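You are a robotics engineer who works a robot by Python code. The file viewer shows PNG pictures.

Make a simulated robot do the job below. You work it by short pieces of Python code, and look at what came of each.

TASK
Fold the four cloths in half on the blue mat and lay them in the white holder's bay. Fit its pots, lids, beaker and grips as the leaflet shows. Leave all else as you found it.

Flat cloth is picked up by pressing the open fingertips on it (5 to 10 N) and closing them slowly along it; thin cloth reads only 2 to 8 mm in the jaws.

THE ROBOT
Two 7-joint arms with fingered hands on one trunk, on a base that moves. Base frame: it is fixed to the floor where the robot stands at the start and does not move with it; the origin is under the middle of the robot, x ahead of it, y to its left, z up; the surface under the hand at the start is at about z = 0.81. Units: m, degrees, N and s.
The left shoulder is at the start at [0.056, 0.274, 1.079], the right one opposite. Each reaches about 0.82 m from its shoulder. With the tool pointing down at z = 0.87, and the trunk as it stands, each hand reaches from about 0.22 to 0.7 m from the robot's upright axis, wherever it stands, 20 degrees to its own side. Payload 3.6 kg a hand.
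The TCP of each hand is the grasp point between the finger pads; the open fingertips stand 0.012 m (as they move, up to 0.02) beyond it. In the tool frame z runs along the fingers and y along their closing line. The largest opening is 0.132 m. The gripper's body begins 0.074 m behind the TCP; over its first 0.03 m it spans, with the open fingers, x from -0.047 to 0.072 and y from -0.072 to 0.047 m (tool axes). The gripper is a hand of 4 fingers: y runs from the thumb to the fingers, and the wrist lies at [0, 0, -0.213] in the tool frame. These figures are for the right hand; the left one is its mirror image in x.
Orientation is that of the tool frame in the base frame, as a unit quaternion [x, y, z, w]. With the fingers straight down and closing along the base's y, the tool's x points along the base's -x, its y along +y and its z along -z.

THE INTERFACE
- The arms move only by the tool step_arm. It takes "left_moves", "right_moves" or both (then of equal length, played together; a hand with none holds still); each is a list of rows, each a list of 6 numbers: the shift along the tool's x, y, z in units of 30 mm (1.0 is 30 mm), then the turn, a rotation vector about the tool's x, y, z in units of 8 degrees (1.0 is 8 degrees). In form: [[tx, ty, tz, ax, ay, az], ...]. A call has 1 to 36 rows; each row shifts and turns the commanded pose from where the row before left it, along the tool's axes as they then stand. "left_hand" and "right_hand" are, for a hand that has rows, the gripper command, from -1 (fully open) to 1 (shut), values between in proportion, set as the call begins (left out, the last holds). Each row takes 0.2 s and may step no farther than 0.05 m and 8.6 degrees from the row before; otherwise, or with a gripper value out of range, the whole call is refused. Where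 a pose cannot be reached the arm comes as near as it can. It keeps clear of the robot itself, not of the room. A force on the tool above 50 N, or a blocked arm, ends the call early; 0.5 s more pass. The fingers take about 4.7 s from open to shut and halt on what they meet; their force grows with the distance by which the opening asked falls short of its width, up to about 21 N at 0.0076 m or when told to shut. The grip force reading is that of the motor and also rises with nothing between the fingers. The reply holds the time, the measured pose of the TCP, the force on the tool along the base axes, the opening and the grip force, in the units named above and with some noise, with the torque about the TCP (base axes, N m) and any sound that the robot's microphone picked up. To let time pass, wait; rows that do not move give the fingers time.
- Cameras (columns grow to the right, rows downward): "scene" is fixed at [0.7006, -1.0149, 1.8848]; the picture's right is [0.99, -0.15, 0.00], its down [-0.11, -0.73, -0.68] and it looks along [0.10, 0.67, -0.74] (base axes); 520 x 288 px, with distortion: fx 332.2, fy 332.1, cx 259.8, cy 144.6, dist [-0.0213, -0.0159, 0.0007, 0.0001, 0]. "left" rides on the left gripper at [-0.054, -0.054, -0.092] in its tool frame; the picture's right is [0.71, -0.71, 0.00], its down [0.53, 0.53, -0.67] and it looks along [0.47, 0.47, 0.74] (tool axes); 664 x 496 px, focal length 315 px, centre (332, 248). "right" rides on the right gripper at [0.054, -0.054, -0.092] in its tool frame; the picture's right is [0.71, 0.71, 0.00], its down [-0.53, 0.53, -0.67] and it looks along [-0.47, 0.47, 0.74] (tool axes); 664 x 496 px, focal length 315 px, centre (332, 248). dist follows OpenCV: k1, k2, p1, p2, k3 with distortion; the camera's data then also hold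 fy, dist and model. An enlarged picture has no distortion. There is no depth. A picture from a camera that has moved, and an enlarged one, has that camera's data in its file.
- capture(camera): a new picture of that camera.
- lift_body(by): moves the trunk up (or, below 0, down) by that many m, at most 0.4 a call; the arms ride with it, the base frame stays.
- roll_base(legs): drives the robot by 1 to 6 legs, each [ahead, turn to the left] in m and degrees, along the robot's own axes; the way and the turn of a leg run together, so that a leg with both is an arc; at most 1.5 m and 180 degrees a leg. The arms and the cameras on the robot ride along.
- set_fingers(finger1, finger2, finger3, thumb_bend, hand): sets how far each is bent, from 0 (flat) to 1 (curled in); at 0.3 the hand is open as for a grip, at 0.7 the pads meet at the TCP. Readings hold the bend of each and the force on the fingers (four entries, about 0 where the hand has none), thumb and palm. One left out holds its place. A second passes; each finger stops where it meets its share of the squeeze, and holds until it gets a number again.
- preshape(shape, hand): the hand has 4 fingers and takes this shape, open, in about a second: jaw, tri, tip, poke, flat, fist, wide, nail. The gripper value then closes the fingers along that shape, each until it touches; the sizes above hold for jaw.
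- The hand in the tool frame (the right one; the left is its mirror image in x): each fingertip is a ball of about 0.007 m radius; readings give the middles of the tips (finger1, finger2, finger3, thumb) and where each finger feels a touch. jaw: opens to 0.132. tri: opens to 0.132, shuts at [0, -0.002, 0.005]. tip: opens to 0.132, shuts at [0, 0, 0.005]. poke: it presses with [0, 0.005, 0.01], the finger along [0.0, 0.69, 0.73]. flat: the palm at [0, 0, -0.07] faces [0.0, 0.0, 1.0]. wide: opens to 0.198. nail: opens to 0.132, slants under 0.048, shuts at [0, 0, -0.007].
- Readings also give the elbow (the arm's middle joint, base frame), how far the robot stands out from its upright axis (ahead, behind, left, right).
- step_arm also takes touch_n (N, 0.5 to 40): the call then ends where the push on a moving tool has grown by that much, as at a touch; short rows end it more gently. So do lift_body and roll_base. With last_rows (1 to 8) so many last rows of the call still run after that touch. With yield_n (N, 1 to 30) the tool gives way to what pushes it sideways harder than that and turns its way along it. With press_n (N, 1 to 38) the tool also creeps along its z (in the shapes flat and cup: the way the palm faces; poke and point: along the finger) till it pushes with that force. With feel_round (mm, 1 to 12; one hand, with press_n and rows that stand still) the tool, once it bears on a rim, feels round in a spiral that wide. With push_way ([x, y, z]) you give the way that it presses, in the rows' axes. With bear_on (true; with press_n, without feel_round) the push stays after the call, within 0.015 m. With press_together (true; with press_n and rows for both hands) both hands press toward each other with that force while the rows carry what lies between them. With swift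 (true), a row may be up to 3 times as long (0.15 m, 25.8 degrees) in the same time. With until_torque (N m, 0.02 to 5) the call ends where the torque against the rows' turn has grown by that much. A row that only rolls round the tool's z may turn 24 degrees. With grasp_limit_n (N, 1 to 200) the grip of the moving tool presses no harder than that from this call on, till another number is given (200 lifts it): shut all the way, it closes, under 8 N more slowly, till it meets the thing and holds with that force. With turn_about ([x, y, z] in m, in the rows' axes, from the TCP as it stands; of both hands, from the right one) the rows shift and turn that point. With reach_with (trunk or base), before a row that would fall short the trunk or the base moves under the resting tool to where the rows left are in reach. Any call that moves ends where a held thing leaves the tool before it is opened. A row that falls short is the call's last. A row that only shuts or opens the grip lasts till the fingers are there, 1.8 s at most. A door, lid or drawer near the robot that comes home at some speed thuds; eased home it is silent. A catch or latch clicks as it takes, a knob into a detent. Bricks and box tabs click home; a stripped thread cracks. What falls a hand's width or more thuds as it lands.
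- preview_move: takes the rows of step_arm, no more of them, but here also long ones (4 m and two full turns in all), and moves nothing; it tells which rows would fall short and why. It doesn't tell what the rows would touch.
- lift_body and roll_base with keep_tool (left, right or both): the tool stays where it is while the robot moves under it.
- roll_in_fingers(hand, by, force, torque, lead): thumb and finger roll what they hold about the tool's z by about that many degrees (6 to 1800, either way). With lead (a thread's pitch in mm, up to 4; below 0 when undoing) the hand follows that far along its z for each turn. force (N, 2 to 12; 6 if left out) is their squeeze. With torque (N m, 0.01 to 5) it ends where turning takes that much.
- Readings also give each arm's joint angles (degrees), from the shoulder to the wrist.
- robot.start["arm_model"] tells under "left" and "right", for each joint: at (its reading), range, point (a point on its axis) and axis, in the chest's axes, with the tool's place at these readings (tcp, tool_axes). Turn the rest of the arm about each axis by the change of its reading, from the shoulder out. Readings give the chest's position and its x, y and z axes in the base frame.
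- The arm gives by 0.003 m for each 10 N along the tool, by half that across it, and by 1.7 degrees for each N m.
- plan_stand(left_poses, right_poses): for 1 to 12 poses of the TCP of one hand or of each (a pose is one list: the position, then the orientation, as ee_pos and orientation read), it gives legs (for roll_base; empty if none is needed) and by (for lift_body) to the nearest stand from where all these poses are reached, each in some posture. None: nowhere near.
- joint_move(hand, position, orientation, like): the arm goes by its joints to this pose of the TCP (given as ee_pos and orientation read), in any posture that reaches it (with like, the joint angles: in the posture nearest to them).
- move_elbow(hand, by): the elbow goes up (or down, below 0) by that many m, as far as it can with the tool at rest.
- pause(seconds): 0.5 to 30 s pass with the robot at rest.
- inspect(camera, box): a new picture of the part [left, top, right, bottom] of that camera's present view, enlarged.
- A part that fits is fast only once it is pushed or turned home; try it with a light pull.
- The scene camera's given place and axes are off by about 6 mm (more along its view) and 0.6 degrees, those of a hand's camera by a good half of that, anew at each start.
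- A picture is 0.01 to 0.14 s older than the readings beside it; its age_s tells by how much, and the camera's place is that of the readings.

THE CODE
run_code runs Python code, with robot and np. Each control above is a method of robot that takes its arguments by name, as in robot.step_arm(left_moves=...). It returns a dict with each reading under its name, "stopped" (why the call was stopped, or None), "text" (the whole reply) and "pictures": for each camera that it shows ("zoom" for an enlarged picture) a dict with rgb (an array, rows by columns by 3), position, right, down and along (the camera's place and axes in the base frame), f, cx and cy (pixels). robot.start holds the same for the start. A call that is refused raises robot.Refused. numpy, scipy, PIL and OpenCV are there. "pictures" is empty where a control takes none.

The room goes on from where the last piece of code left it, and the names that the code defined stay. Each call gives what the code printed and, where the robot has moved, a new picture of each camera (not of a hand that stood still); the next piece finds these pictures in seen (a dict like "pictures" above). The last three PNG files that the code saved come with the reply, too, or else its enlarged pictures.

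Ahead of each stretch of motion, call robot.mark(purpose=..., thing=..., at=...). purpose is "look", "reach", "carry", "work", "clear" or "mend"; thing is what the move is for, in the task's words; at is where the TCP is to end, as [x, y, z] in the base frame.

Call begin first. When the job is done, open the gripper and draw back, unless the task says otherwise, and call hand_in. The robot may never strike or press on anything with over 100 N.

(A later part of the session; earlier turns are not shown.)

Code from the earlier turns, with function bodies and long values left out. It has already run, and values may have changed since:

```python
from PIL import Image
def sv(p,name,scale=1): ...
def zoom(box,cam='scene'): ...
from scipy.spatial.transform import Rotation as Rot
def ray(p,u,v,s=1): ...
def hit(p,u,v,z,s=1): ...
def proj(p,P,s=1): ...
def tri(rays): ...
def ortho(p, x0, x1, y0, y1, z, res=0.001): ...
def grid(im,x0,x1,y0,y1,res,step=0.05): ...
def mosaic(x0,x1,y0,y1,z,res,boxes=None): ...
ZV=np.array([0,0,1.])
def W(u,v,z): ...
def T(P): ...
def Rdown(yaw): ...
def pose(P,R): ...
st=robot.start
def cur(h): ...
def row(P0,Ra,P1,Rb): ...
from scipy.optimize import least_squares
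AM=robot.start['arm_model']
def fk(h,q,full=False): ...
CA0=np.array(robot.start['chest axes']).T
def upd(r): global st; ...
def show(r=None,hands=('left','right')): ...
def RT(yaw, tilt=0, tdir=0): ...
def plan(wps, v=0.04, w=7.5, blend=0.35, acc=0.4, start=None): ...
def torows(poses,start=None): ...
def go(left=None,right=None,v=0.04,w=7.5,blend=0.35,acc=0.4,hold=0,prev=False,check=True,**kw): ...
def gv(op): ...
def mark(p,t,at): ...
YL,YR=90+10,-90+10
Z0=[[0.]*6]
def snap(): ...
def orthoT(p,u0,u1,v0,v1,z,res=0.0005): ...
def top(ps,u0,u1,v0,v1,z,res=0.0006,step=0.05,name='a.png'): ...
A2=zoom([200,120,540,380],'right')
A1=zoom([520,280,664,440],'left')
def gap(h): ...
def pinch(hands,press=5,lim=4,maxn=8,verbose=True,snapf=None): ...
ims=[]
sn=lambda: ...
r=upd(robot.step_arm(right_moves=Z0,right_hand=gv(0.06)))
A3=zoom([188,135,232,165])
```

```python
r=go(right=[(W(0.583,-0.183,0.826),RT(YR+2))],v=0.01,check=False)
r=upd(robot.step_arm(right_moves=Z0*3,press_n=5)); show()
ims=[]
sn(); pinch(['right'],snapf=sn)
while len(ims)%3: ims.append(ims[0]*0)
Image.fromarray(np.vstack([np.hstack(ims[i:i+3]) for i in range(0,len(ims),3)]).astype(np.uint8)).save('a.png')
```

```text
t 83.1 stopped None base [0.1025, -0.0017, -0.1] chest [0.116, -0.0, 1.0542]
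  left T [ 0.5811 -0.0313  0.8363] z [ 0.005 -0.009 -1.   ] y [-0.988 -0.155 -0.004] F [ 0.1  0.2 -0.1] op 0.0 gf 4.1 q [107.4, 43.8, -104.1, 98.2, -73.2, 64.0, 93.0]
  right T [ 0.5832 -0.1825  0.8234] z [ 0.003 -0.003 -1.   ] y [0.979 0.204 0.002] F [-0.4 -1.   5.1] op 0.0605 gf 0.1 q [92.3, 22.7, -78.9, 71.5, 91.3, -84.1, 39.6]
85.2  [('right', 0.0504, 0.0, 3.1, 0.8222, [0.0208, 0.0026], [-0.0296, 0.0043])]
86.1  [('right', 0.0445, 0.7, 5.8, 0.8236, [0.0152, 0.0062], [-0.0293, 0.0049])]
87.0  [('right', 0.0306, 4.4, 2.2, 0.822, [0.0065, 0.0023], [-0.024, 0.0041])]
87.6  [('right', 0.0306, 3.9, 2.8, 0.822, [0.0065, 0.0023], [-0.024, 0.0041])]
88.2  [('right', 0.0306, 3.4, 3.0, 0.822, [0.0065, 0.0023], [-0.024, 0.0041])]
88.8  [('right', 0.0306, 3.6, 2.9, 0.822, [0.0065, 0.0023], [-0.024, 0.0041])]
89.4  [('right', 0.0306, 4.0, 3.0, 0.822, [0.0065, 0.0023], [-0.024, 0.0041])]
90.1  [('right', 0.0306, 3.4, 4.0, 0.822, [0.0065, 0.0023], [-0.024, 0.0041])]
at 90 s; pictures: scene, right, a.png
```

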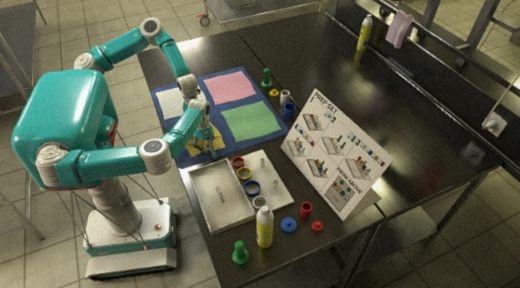

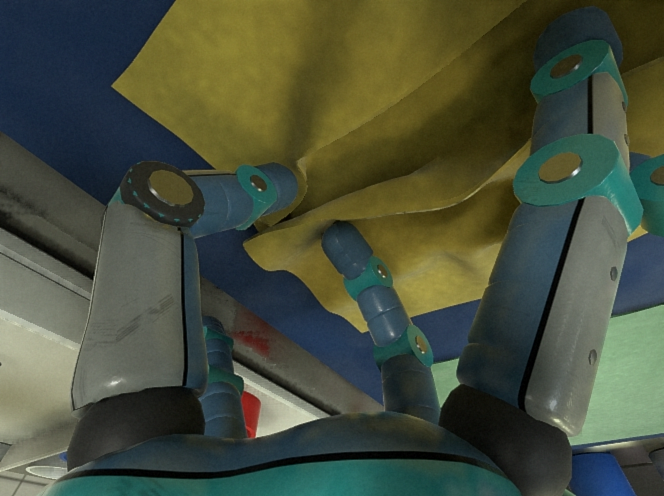

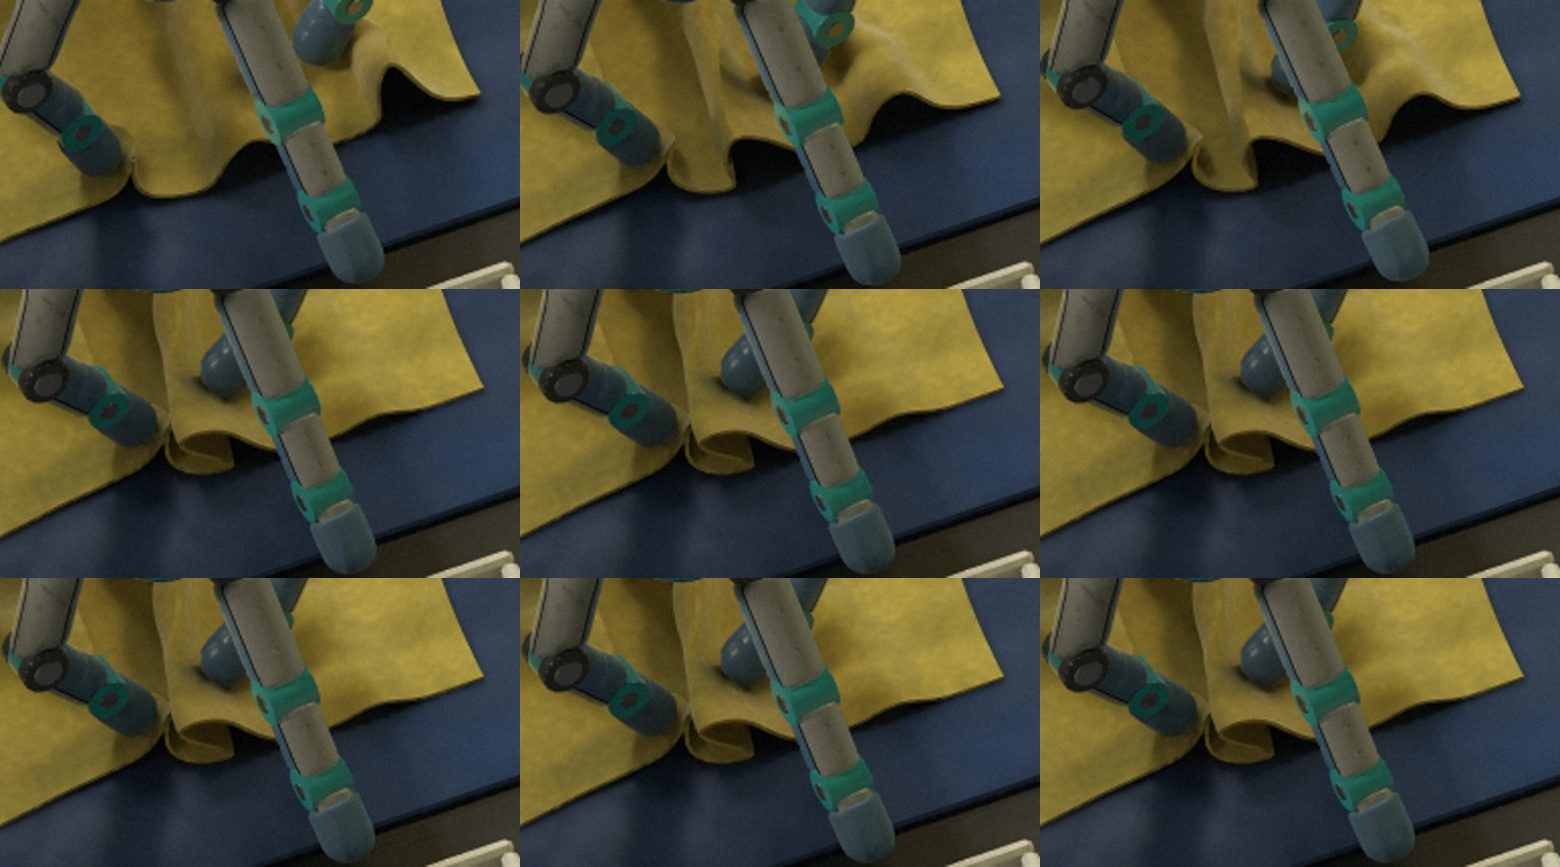

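```python
ims=[]
sn=lambda: ims.append(zoom([195,140,225,160])['rgb'])
pinch(['right'],lim=6,maxn=2,snapf=sn)
while len(ims)%3: ims.append(ims[0]*0)
Image.fromarray(np.vstack([np.hstack(ims[i:i+3]) for i in range(0,len(ims),3)]).astype(np.uint8)).save('a.png')
sv(zoom([220,140,420,290],'right'),'b.png',1.5)
```

```text
91.0  [('right', 0.0201, 5.8, 1.1, 0.8214, [0.0011, 0.0009], [-0.0188, 0.0034])]
92.0  [('right', 0.0146, 6.3, 2.9, 0.8212, [-0.0012, 0.0002], [-0.0156, 0.0026])]
at 92 s; pictures: scene, right, a.png, b.png
```

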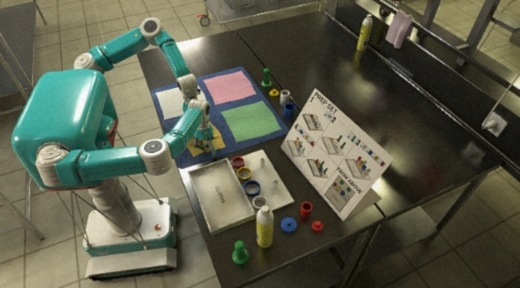

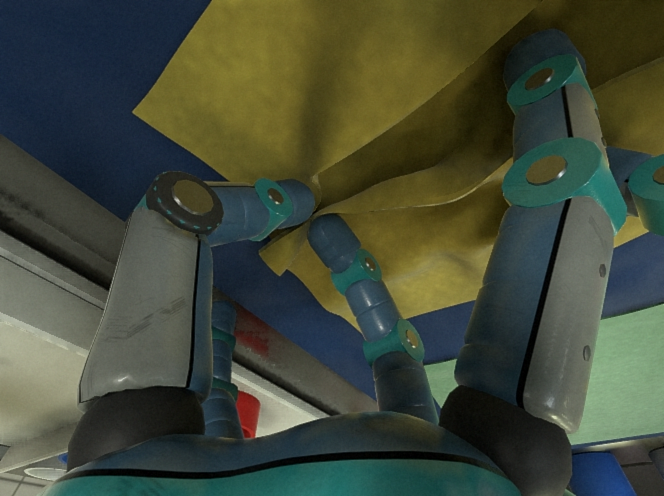

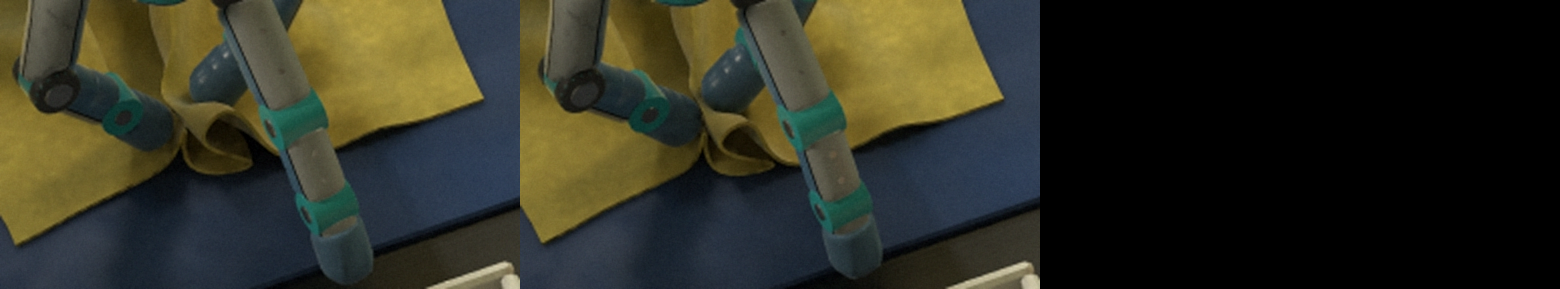

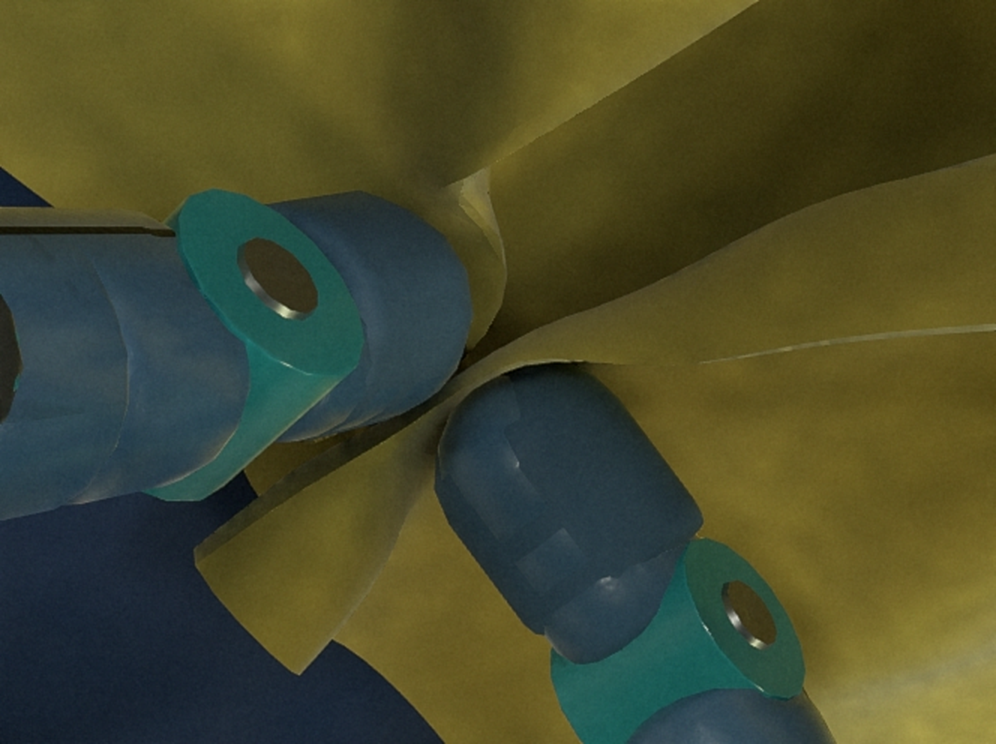

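```python
mark('work','yellow cloth',W(0.582,-0.031,0.87))
r=go(left=[(W(0.582,-0.031,0.862),RT(YL))],right=[(W(0.586,-0.183,0.858),RT(YR+2))],v=0.007,check=False); show()
print(r['left_fingertips'],r['right_fingertips'])
sv(zoom([180,115,235,170]),'c.png',2)
```

```text
t 93.9 stopped None base [0.1025, -0.0017, -0.1] chest [0.1164, -0.0, 1.0541]
  left T [ 0.582  -0.0309  0.8622] z [ 0.003 -0.006 -1.   ] y [-0.985 -0.171 -0.002] F [-0.   0.3  0.1] op 0.0 gf 3.6 q [109.6, 45.2, -102.6, 98.2, -70.8, 66.7, 92.9]
  right T [ 0.5858 -0.1829  0.8574] z [-0.    -0.006 -1.   ] y [ 0.978  0.207 -0.001] F [-0.1 -0.2 -0.2] op 0.0103 gf 5.7 q [94.9, 23.4, -76.6, 71.0, 93.1, -87.5, 39.1]
[[-0.0834, 0.0006, -0.0001], [0.0, 0.0032, 0.0091], [0.0834, 0.0008, 0.0007], [0.0, -0.0101, 0.0072]] [[0.0757, 0.0001, 0.0036], [0.0, -0.0021, 0.0011], [-0.0748, 0.0, 0.0043], [0.0005, -0.0137, 0.0026]]
at 94 s; pictures: scene, right, left, c.png
```

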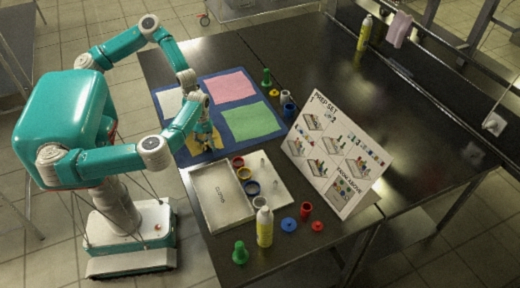

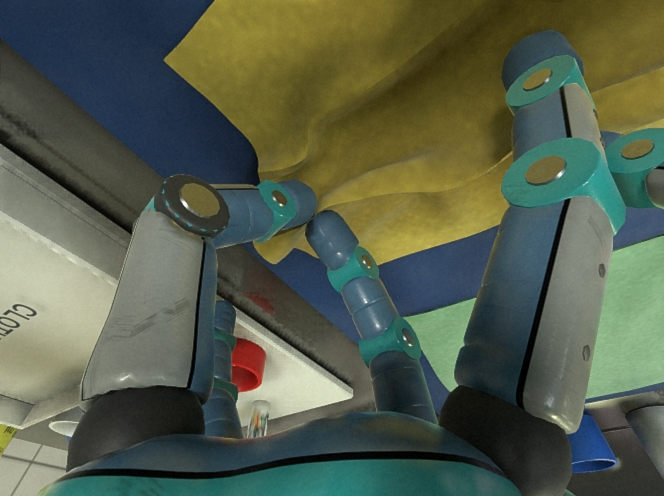

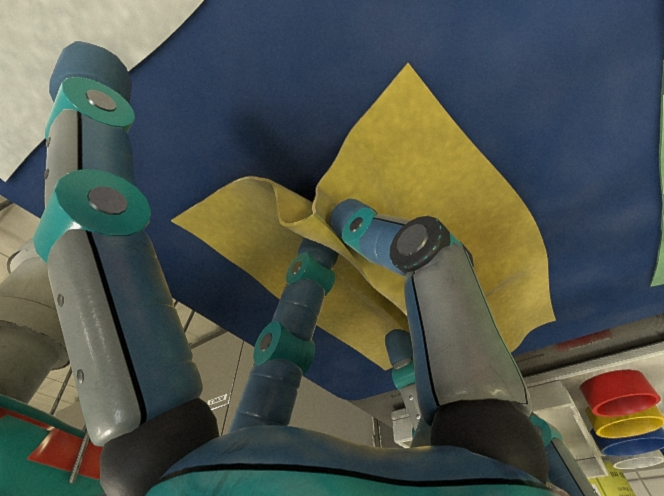

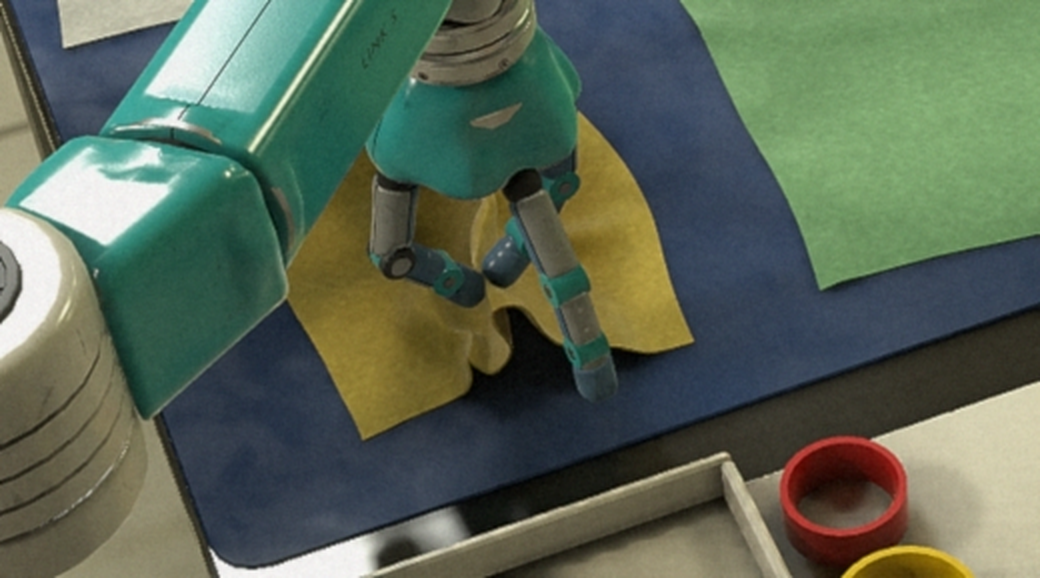

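```python
r=go(left=[(W(0.582,-0.028,0.935),RT(YL))],right=[(W(0.590,-0.185,0.931),RT(YR+2))],v=0.012,check=False,hold=2); show()
print(r['left_fingertips'],r['right_fingertips'])
A3=zoom([180,110,240,170]); sv(A3,'c.png',2)
```

```text
t 95.9 stopped None base [0.1025, -0.0017, -0.1] chest [0.1165, 0.0001, 1.0541]
  left T [ 0.5823 -0.0283  0.9352] z [-0.001 -0.001 -1.   ] y [-0.984 -0.177  0.002] F [-0.1  0.1  0.2] op 0.0 gf 4.2 q [115.2, 48.3, -98.5, 96.6, -64.5, 75.0, 90.1]
  right T [ 0.5902 -0.1847  0.9304] z [ 0.004 -0.002 -1.   ] y [0.978 0.21  0.004] F [-0.1  0.  -0.3] op 0.0103 gf 5.8 q [100.7, 24.7, -72.1, 68.4, 96.7, -94.2, 37.1]
[[-0.0834, 0.0006, -0.0001], [0.0, 0.0032, 0.0091], [0.0834, 0.0008, 0.0007], [0.0, -0.0101, 0.0072]] [[0.0757, 0.0001, 0.0036], [0.0, -0.0021, 0.0011], [-0.0748, 0.0, 0.0043], [0.0005, -0.0137, 0.0026]]
at 96 s; pictures: scene, right, left, c.png
```

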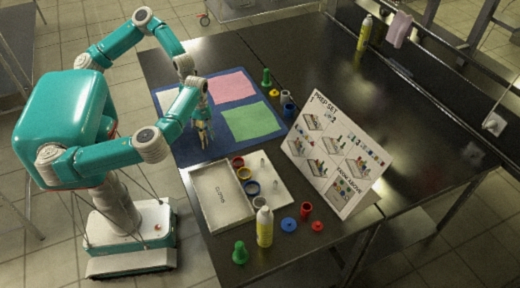

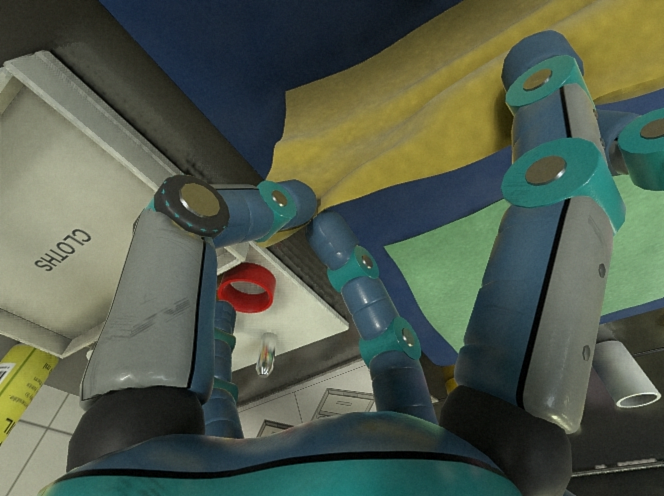

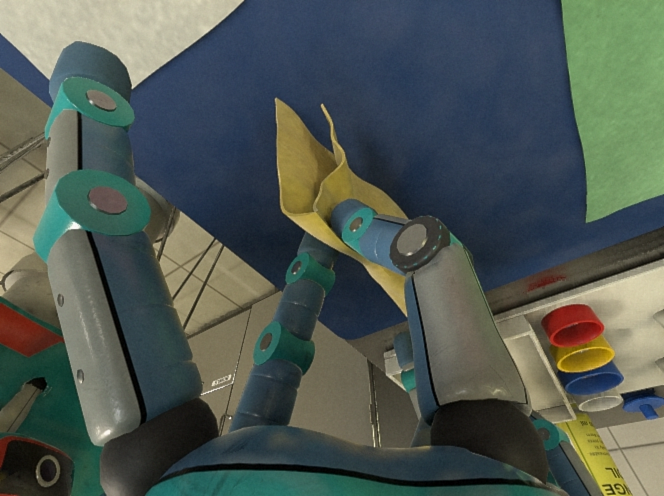

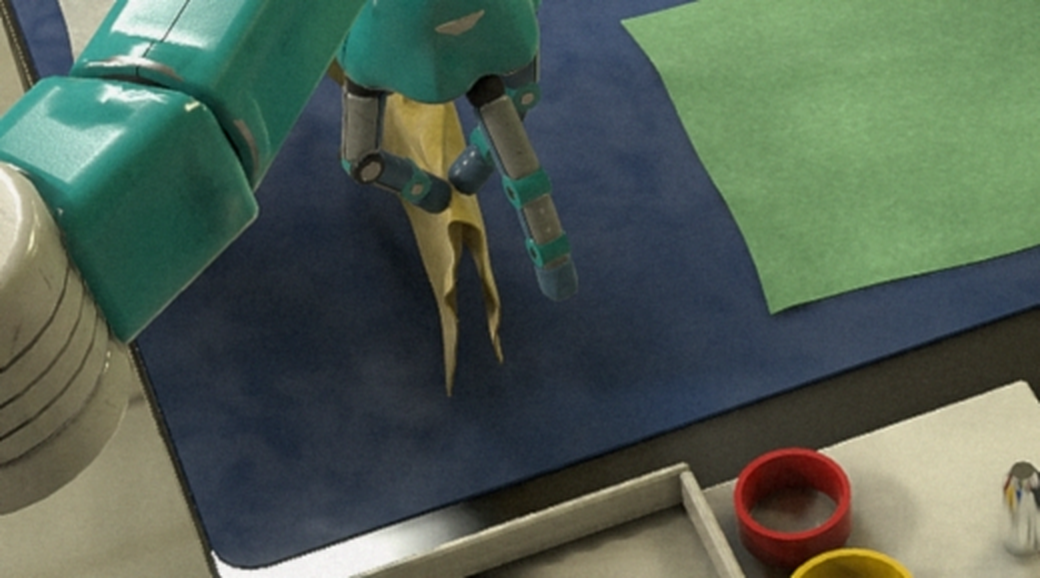

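```python
mark('work','yellow cloth',W(0.50,-0.028,0.832))
def two(u,vc,z,tilt=0,d=0.157,du=0.008,dz=-0.004,yl=None,yr=None):
    return (W(u,vc+d/2,z),RT(yl or YL,tilt)),(W(u+du,vc-d/2,z+dz),RT(yr or YR+2,tilt))
def go2(l,**kw): return go(left=[a for a,b in l],right=[b for a,b in l],**kw)
vc=-0.1065
r=go2([two(0.61,vc,0.925),two(0.575,vc,0.885,4),two(0.50,vc,0.838,10)],v=0.015,check=False,hold=1); show()
A3=zoom([175,115,235,175]); sv(A3,'c.png',2)
top([robot.capture(camera='left')['pictures']['left'],robot.capture(camera='right')['pictures']['right'],A3],0.42,0.72,-0.26,0.04,0.817,name='b.png')
```

```text
t 99.3 stopped None base [0.1025, -0.0017, -0.1] chest [0.1163, -0.0, 1.0538]
  left T [ 0.4997 -0.0277  0.8382] z [ 0.174  0.002 -0.985] y [-0.969 -0.176 -0.171] F [1.2 0.1 0.5] op 0.0 gf 4.1 q [115.4, 42.0, -107.3, 120.7, -88.8, 60.2, 124.0]
  right T [ 0.5083 -0.1854  0.8347] z [ 0.169  0.006 -0.986] y [0.964 0.208 0.167] F [ 0.1 -0.1  0.1] op 0.0103 gf 6.3 q [91.4, 35.2, -79.5, 104.8, 81.3, -79.7, 61.8]
at 99 s; pictures: scene, right, left, c.png, b.png
```

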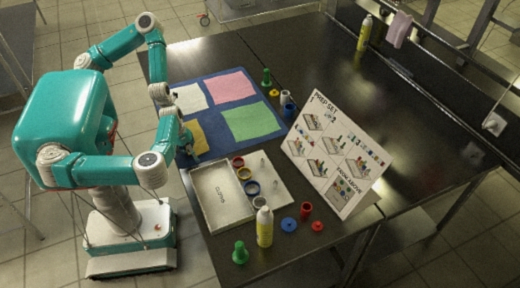

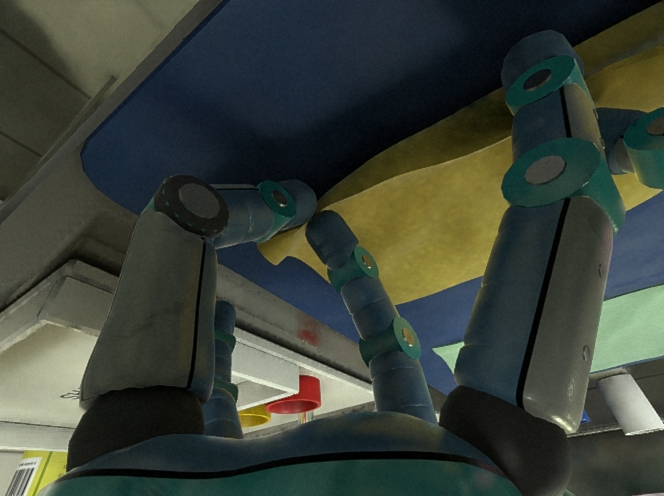

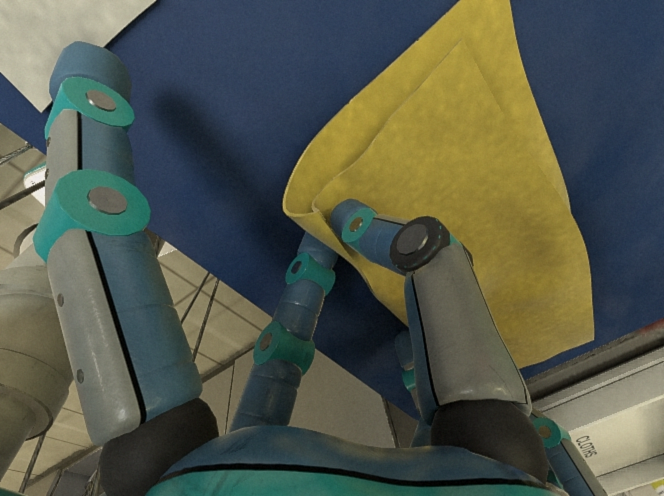

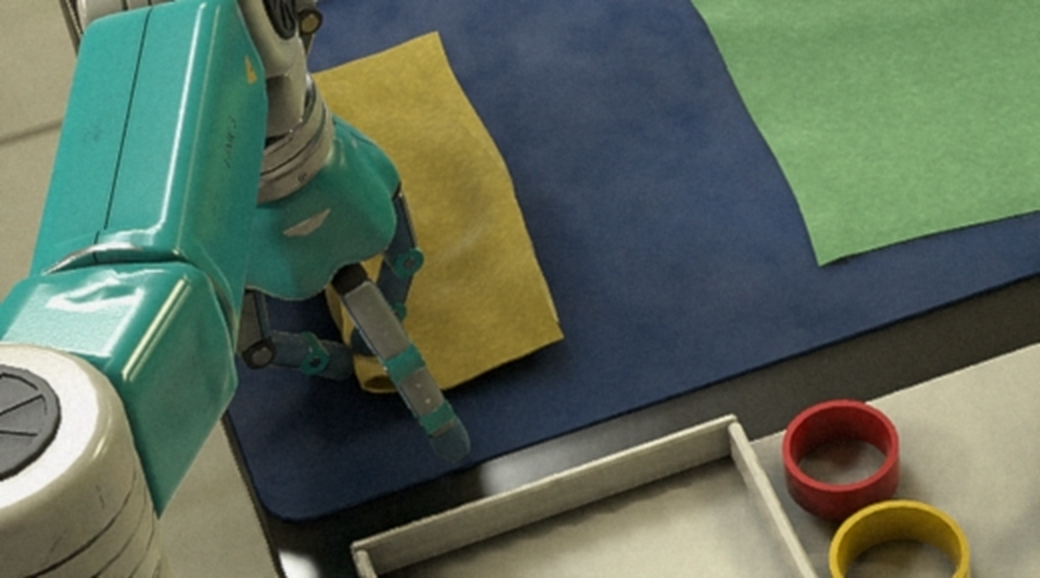

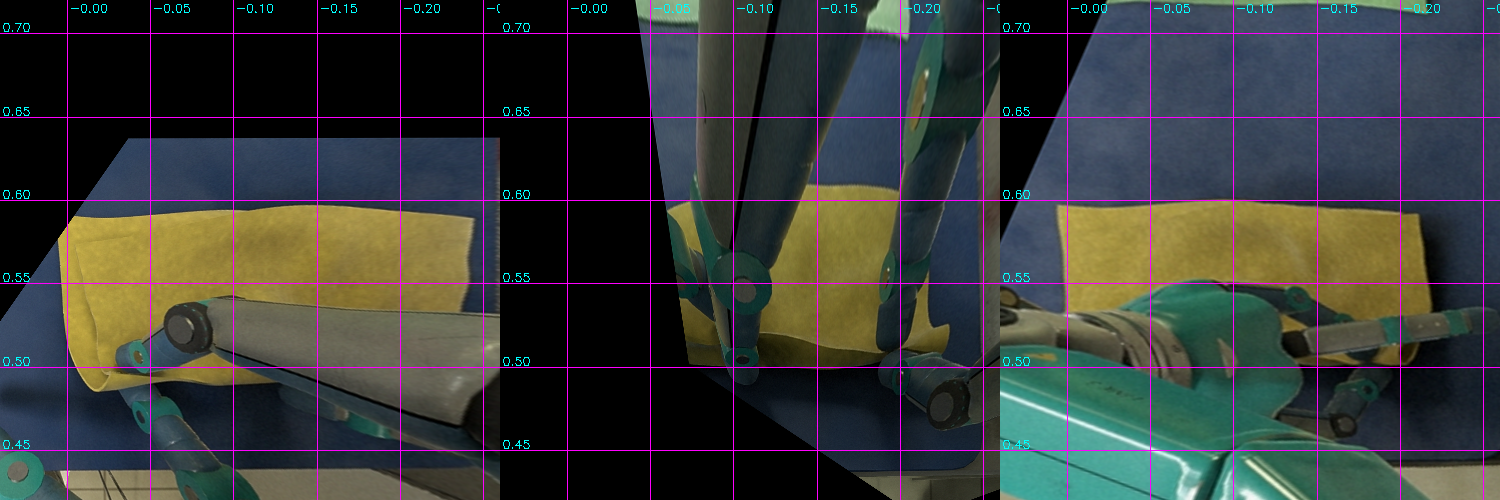

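```python
def chest_for(bx,by,hd):
    Rz=Rot.from_euler('z',hd,degrees=True).as_matrix()
    return np.array([bx,by,0])+Rz@np.array([0.0165+0.0014,0,1.054-0.002]), Rz@CA0
def ik(h,P,R,base,q0):
    c,A=chest_for(*base); Pc=A.T@(np.array(P)-c); Mc=A.T@R.as_matrix()
    rg=np.array(AM[h]['range']); lo=rg[:,0]+3; hi=rg[:,1]-3; lo[3]=8
    q0=np.clip(q0,lo+.1,hi-.1)
    def f(q):
        p,M=fk(h,q); return np.r_[(p-Pc)*1000,Rot.from_matrix(M@Mc.T).as_rotvec()*200,(q-q0)*0.01]
    s=least_squares(f,q0,bounds=(lo,hi),max_nfev=60)
    e=f(s.x); return s.x,np.linalg.norm(e[:3]),np.degrees(np.linalg.norm(e[3:6])/200)
def curbase():
    A=np.array(st['chest axes']); hd=np.degrees(np.arctan2(-A[1][0],A[1][1])); c=np.array(st['chest position'])
    return (c[0]-0.0165*np.cos(np.radians(hd)),c[1]-0.0165*np.sin(np.radians(hd)),hd)
b=curbase(); print(b,T([b[0],b[1],0]))
for hd in (-8,-14,-20):
  for tl,td in ((12,0),(20,0),(20,-25),(28,-20)):
    o=[]
    for h,v_,y_ in (('left',-0.3515,YL),('right',-0.5085,YR+2)):
        q,e,a=ik(h,W(0.62,v_,0.935),RT(y_,tl,td),(b[0],b[1],hd),np.array(st[h+'_joint angles']))
        o.append((h,round(e,1),q.round(0)))
    print(hd,tl,td,o)
sv(zoom([175,115,235,175]),'c.png',2)
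```

```text
(np.float64(0.099800032999901), np.float64(3.2999934000198e-05), np.float64(-0.11459140623778596)) [ 0.0963 -0.0263  0.    ]
-8 12 0 [('left', np.float64(18.9), array([113.,  -9., -88.,  11., -78.,  83.,  75.])), ('right', np.float64(0.0), array([ 95.,  39., -71.,  44.,  92., -85., -10.]))]
-8 20 0 [('left', np.float64(12.1), array([113., -11., -89.,  11., -85.,  82.,  78.])), ('right', np.float64(0.0), array([ 92.,  46., -70.,  59.,  90., -76.,  -3.]))]
-8 20 -25 [('left', np.float64(0.9), array([113.,  -9., -91.,  11., -77.,  78.,  77.])), ('right', np.float64(0.0), array([ 95.,  45., -76.,  61.,  85., -77.,   2.]))]
-8 28 -20 [('left', np.float64(0.0), array([115.,   0., -98.,  37., -81.,  70.,  94.])), ('right', np.float64(0.0), array([ 93.,  51., -77.,  73.,  80., -69.,  10.]))]
-14 12 0 [('left', np.float64(6.2), array([111.,  -4., -91.,  11., -77.,  87.,  76.])), ('right', np.float64(1.9), array([102.,  17., -75.,  11.,  97., -84., -27.]))]
-14 20 0 [('left', np.float64(0.1), array([112.,  -4., -97.,  18., -78.,  84.,  82.])), ('right', np.float64(0.0), array([ 95.,  33., -70.,  43.,  90., -77., -11.]))]
-14 20 -25 [('left', np.float64(0.0), array([113.,  11., -97.,  44., -77.,  73.,  95.])), ('right', np.float64(0.0), array([ 98.,  31., -75.,  46.,  86., -77.,  -6.]))]
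-14 28 -20 [('left', np.float64(0.0), array([ 116.,   13., -101.,   54.,  -83.,   69.,  105.])), ('right', np.float64(0.0), array([ 96.,  39., -76.,  61.,  82., -68.,   3.]))]
-20 12 0 [('left', np.float64(0.0), array([111.,  13., -96.,  36., -73.,  85.,  89.])), ('right', np.float64(15.8), array([104.,  12., -82.,  11., 104., -79., -27.]))]
-20 20 0 [('left', np.float64(0.0), array([ 114.,   15., -100.,   46.,  -77.,   81.,   98.])), ('right', np.float64(2.9), array([102.,  12., -75.,  11., 100., -75., -28.]))]
-20 20 -25 [('left', np.float64(0.0), array([ 114.,   23., -100.,   59.,  -78.,   72.,  104.])), ('right', np.float64(0.8), array([103.,  10., -75.,  12.,  90., -76., -24.]))]
-20 28 -20 [('left', np.float64(0.0), array([ 117.,   23., -104.,   67.,  -85.,   68.,  113.])), ('right', np.float64(0.0), array([ 98.,  26., -75.,  45.,  83., -68.,  -6.]))]
at 99 s; pictures: c.png
```

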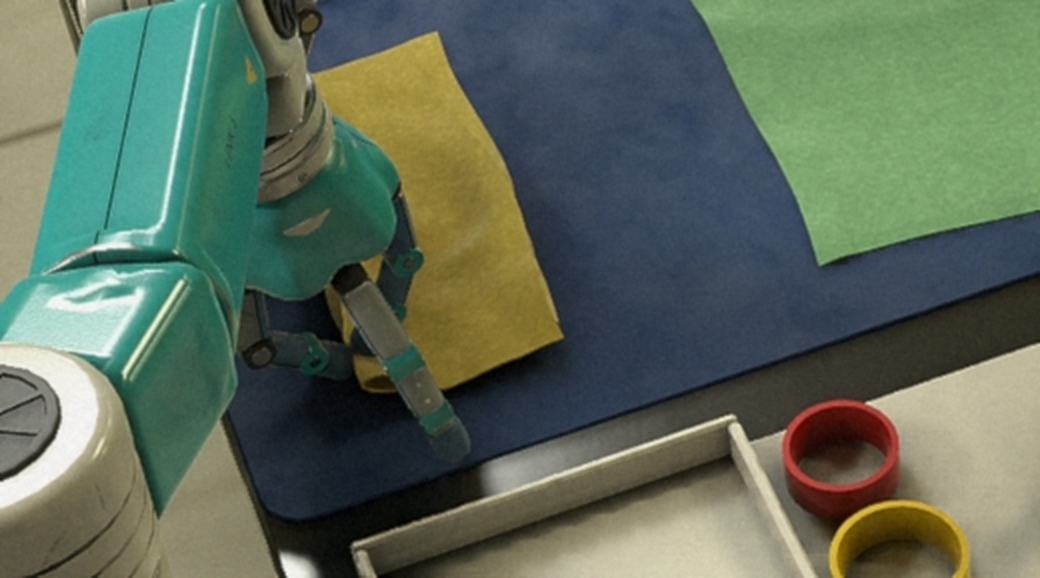

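```python
def preturn(PR_,ang):
    b=curbase(); c=np.array([b[0],b[1],0]); Rz=Rot.from_euler('z',-ang,degrees=True)
    return (c+Rz.apply(PR_[0]-c),Rz*PR_[1])
def two(u,vc,z,tilt=0,tdir=0,d=None,du=None,dz=None):
    d=G['d'] if d is None else d; du=G['du'] if du is None else du; dz=G['dz'] if dz is None else dz
    return (W(u,vc+d/2,z),RT(G['yl'],tilt,tdir)),(W(u+du,vc-d/2,z+dz),RT(G['yr'],tilt,tdir))
G=dict(d=0.157,du=0.008,dz=-0.004,yl=YL,yr=YR+2)
VB=-0.432
hov=two(0.60,VB,0.972,26,-18)
mark('carry','yellow cloth',hov[0][0])
pre=tuple(preturn(p,-14) for p in hov)
r=go2([two(0.535,-0.11,0.90,12),two(0.57,-0.14,0.972,16),pre],v=0.02,w=5,blend=0.45,check=False); show()
r=upd(robot.roll_base(legs=[[0,-14]])); show()
A3=zoom([180,130,280,240]); sv(A3,'c.png',2)
```

```text
t 104.4 stopped None base [0.1025, -0.0017, -0.1] chest [0.1169, -0.0001, 1.0532]
  left T [ 0.6646 -0.2224  0.9718] z [ 0.439 -0.029 -0.898] y [-0.826 -0.407 -0.39 ] F [2.4 0.8 0.3] op 0.0 gf 4.4 q [120.2, 11.6, -100.3, 51.3, -77.9, 73.8, 101.7]
  right T [ 0.7091 -0.3715  0.9689] z [ 0.44  -0.031 -0.897] y [0.811 0.444 0.382] F [-0.1  0.1  0. ] op 0.0103 gf 6.1 q [97.6, 40.6, -73.1, 61.2, 84.0, -73.7, 1.2]
t 107.1 stopped None base [0.0989, 0.0128, -14.1] chest [0.1172, 0.0093, 1.0546]
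  left T [ 0.6048 -0.3418  0.9713] z [ 0.417 -0.135 -0.899] y [-0.901 -0.195 -0.389] F [ 2.4 -0.   0.6] op 0.0 gf 4.5 q [114.9, 12.1, -89.1, 51.5, -89.6, 79.5, 102.6]
  right T [ 0.6114 -0.4967  0.9688] z [ 0.42  -0.136 -0.897] y [0.893 0.235 0.383] F [-0.1 -0.2 -0.1] op 0.0103 gf 6.1 q [97.4, 40.7, -73.1, 61.4, 83.9, -73.6, 1.3]
at 107 s; pictures: scene, right, left, c.png
```

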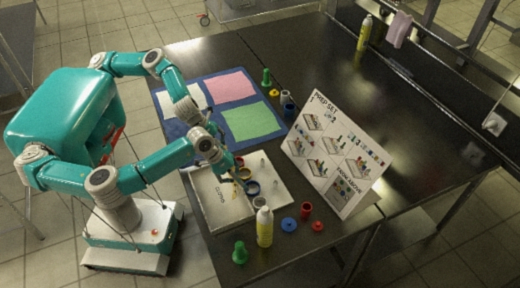

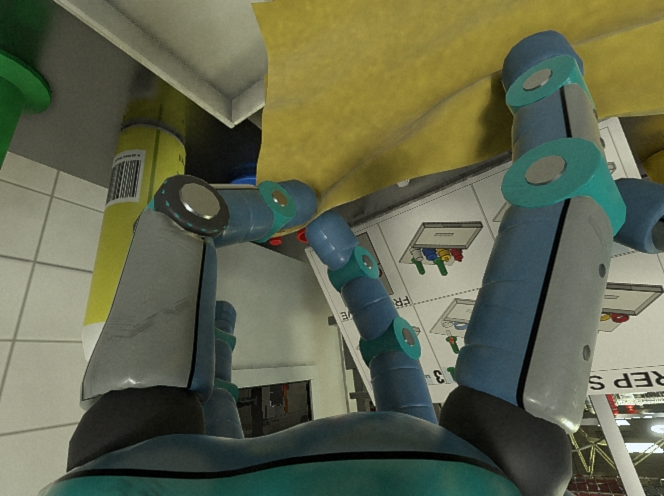

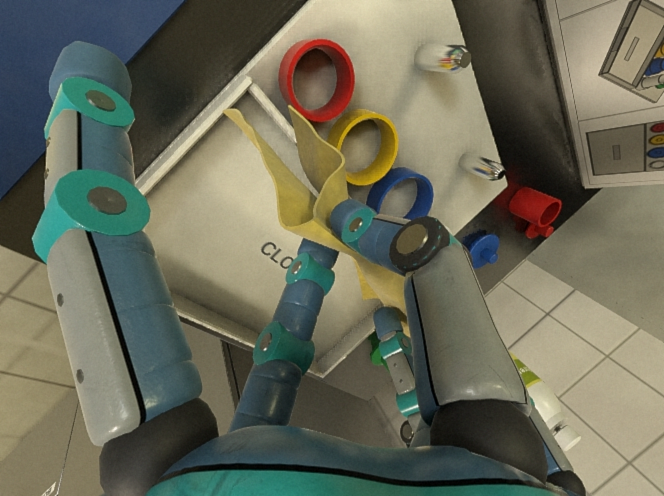

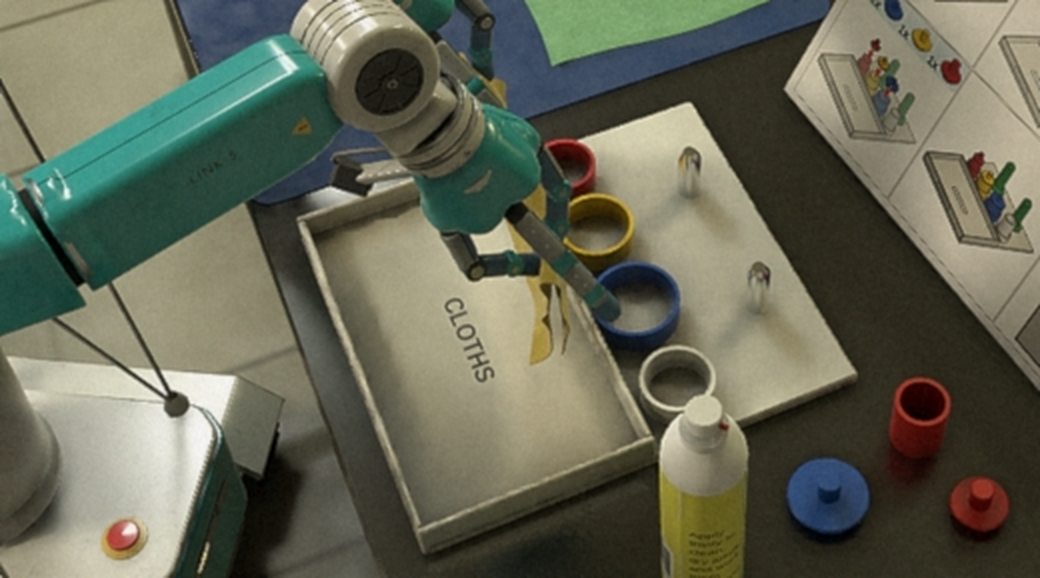

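```python
H2=zoom([260,20,530,240],'left'); H2b=zoom([450,160,600,280],'left'); H2full=seen['left']; H2r=seen['right']
end=two(0.520,VB,0.857,14,0)
mark('carry','yellow cloth',end[0][0])
r=go2([two(0.610,VB,0.932,25,-16),two(0.578,VB,0.888,20,-10),end],v=0.014,w=4,check=True,hold=1); show()
A3=zoom([185,145,265,240]); sv(A3,'c.png',2)
top([robot.capture(camera='left')['pictures']['left'],robot.capture(camera='right')['pictures']['right'],A3],0.44,0.70,-0.61,-0.28,0.82,name='b.png')
```

```text
Traceback (most recent call last):
  File "code46", line 4, in <module>
    r=go2([two(0.610,VB,0.932,25,-16),two(0.578,VB,0.888,20,-10),end],v=0.014,w=4,check=True,hold=1); show()
  File "code43", line 4, in go2
    def go2(l,**kw): return go(left=[a for a,b in l],right=[b for a,b in l],**kw)
                            ~~^^^^^^^^^^^^^^^^^^^^^^^^^^^^^^^^^^^^^^^^^^^^^^^^^^^
  File "code14", line 65, in go
    if 'every row is in reach' not in t: raise RuntimeError(t)
                                         ^^^^^^^^^^^^^^^^^^^^^
RuntimeError: left hand would fall short: row 11, 12, 13, 14 (row 11: the arm would meet the robot's body; short by 0.012 m and 1.0 degrees; the last pose is in reach with the trunk moved by -0.25 m; with reach_with the robot looks for a place from which the rows are in reach)
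at 110 s; pictures: scene, 223_zoom.png, 224_zoom.png
```

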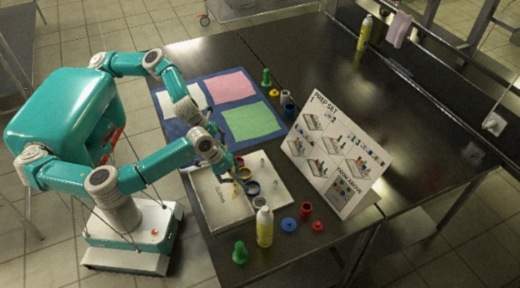

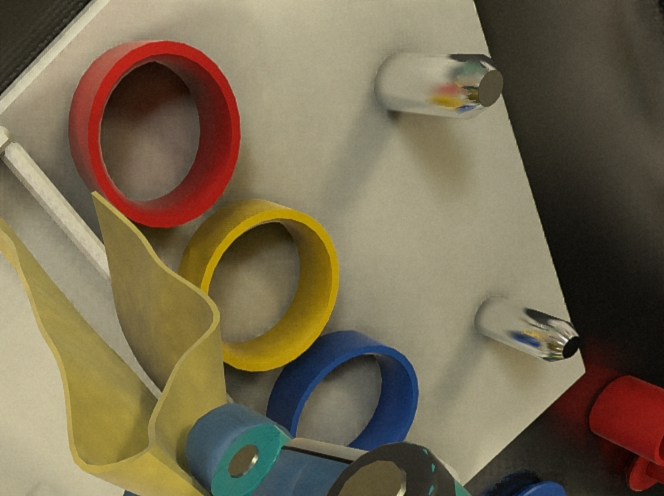

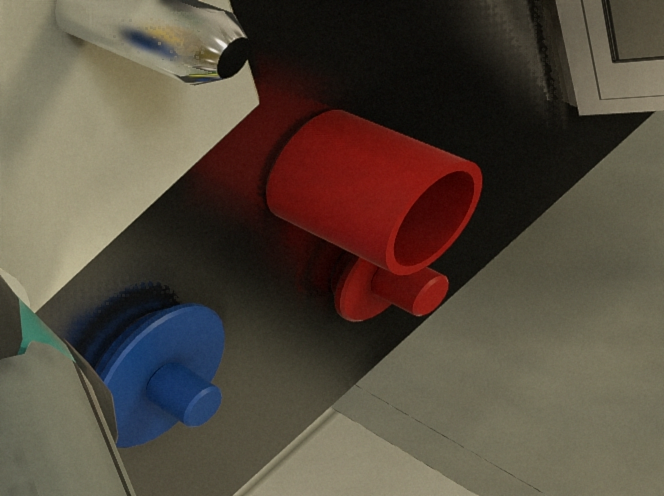

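```python
def lay_path(lt,ld,ue=0.520,ze=0.857):
    l=[two(0.610,VB,0.932,25,-16),two(0.578,VB,0.888,20,-10),two(ue,VB,ze,14,0)]
    l[1]=((l[1][0][0],RT(G['yl'],(lt+25)/2,(ld-16)/2)),l[1][1])
    l[2]=((l[2][0][0],RT(G['yl'],lt,ld)),l[2][1])
    return l
for lt,ld in ((14,-45),(18,-45),(12,-70),(20,-60)):
    print(lt,ld,end=' '); go2(lay_path(lt,ld),v=0.014,w=4,prev=True)
```

```text
14 -45 14 rows: every row is in reach
18 -45 14 rows: every row is in reach
12 -70 14 rows: every row is in reach
20 -60 14 rows: every row is in reach
at 110 s; pictures: scene
```

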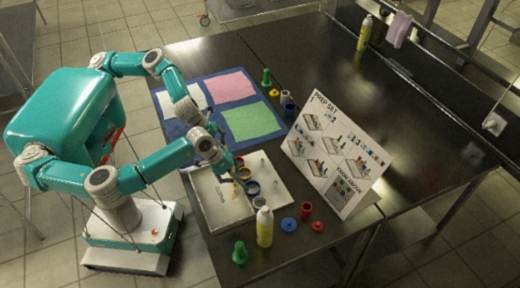

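```python
r=go2(lay_path(15,-42),v=0.014,w=4,check=False,hold=1); show()
A3=zoom([185,145,265,240]); sv(A3,'c.png',2)
top([robot.capture(camera='left')['pictures']['left'],robot.capture(camera='right')['pictures']['right'],A3],0.44,0.70,-0.61,-0.28,0.82,name='b.png')
```

```text
t 113.1 stopped None base [0.0989, 0.0128, -14.2] chest [0.117, 0.0094, 1.0543]
  left T [ 0.5201 -0.3535  0.8573] z [ 0.19  -0.173 -0.966] y [-0.97  -0.186 -0.157] F [1.5 0.6 0.3] op 0.0 gf 4.1 q [105.0, 8.7, -88.0, 59.7, -88.1, 71.9, 112.5]
  right T [ 0.5278 -0.5102  0.8529] z [ 0.237 -0.    -0.971] y [0.951 0.205 0.232] F [-0.  -0.1  0. ] op 0.0103 gf 6.2 q [84.8, 49.1, -73.7, 73.8, 88.9, -73.8, 1.1]
at 113 s; pictures: scene, right, left, c.png, b.png
```

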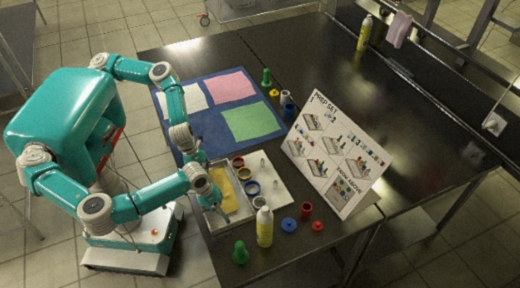

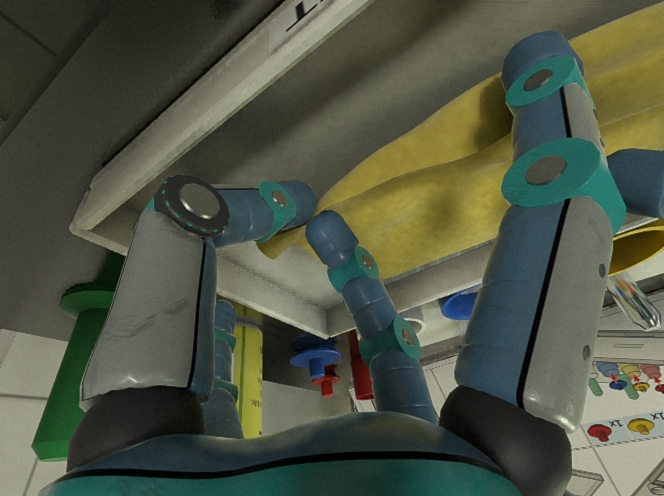

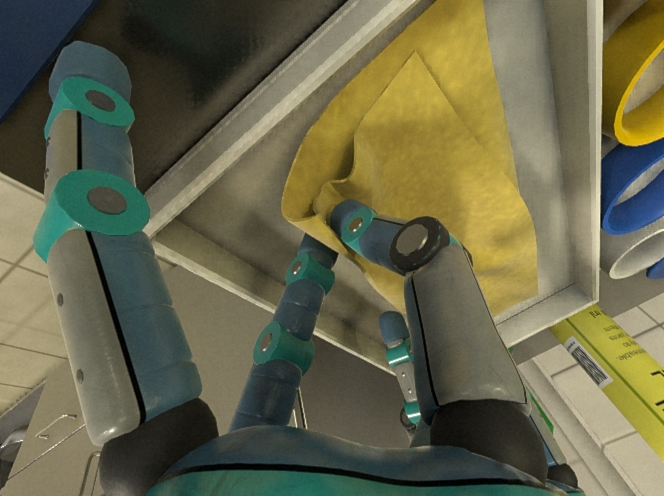

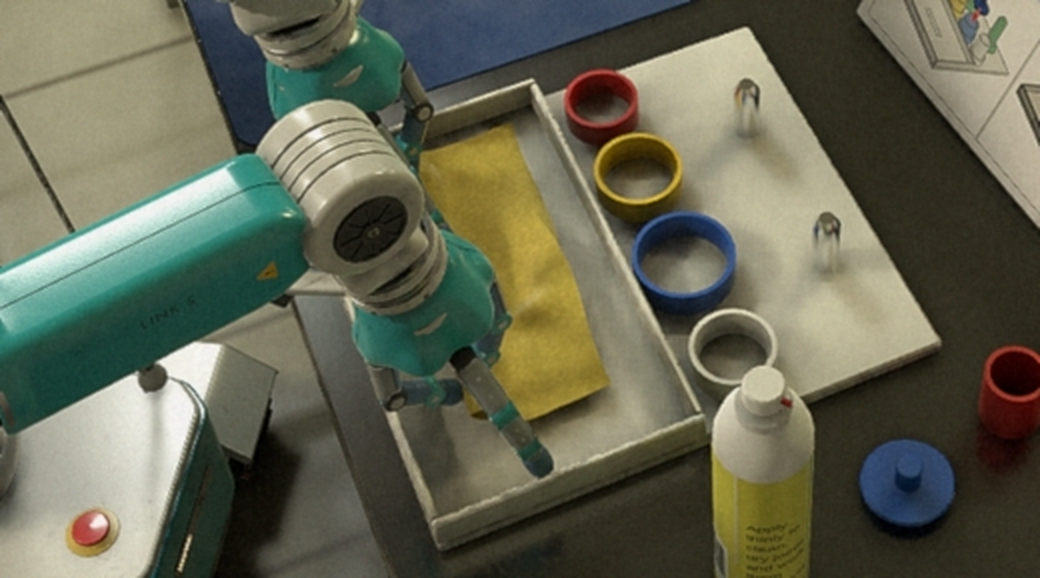

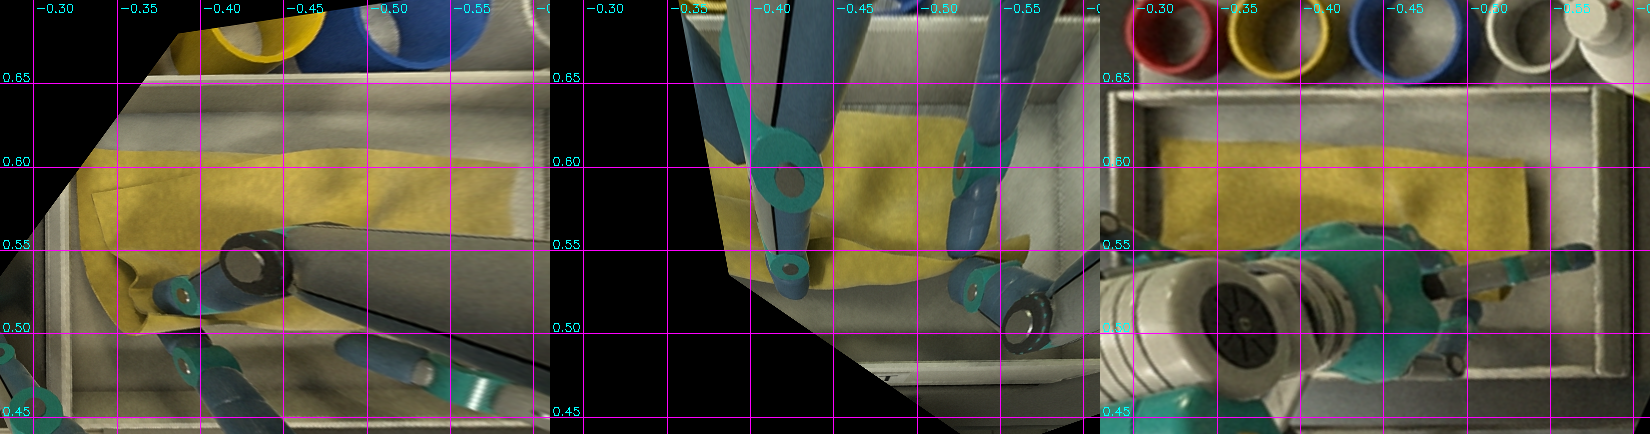

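```python
mark('clear','yellow cloth',W(0.52,-0.35,0.92))
r=upd(robot.step_arm(left_moves=Z0*2,right_moves=Z0*2,left_hand=gv(0.04),right_hand=gv(0.04))); show()
PL,RL=cur('left'); PR,RR=cur('right')
r=go(left=[(PL+0.06*ZV,RL)],right=[(PR+0.06*ZV,RR)],v=0.02,check=False); show()
A3=zoom([185,145,265,240]); sv(A3,'c.png',2)
top([robot.capture(camera='left')['pictures']['left'],robot.capture(camera='right')['pictures']['right'],A3],0.44,0.70,-0.61,-0.28,0.82,name='b.png')
```

```text
t 114.4 stopped None base [0.0989, 0.0128, -14.2] chest [0.117, 0.0094, 1.0543]
  left T [ 0.5201 -0.3535  0.8572] z [ 0.191 -0.172 -0.966] y [-0.97  -0.186 -0.159] F [1.2 0.4 0.3] op 0.0384 gf 0.0 q [105.0, 8.7, -88.0, 59.7, -88.1, 71.9, 112.5]
  right T [ 0.5278 -0.5104  0.8532] z [ 0.237 -0.003 -0.971] y [0.951 0.205 0.232] F [ 0.  -0.2  0. ] op 0.0395 gf 0.1 q [84.8, 49.1, -73.7, 73.8, 88.8, -73.8, 1.1]
t 116.0 stopped None base [0.0989, 0.0128, -14.1] chest [0.117, 0.0094, 1.0543]
  left T [ 0.5197 -0.3535  0.9176] z [ 0.191 -0.172 -0.966] y [-0.97  -0.186 -0.159] F [1.7 0.7 0.2] op 0.0384 gf 0.1 q [110.1, 10.6, -84.6, 59.0, -84.6, 77.0, 110.5]
  right T [ 0.5275 -0.5103  0.9134] z [ 0.237 -0.003 -0.971] y [0.951 0.205 0.232] F [ 0.  -0.2 -0.2] op 0.0395 gf 0.1 q [89.5, 50.4, -70.9, 73.1, 91.5, -80.2, 0.4]
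at 116 s; pictures: scene, right, left, c.png, b.png
```

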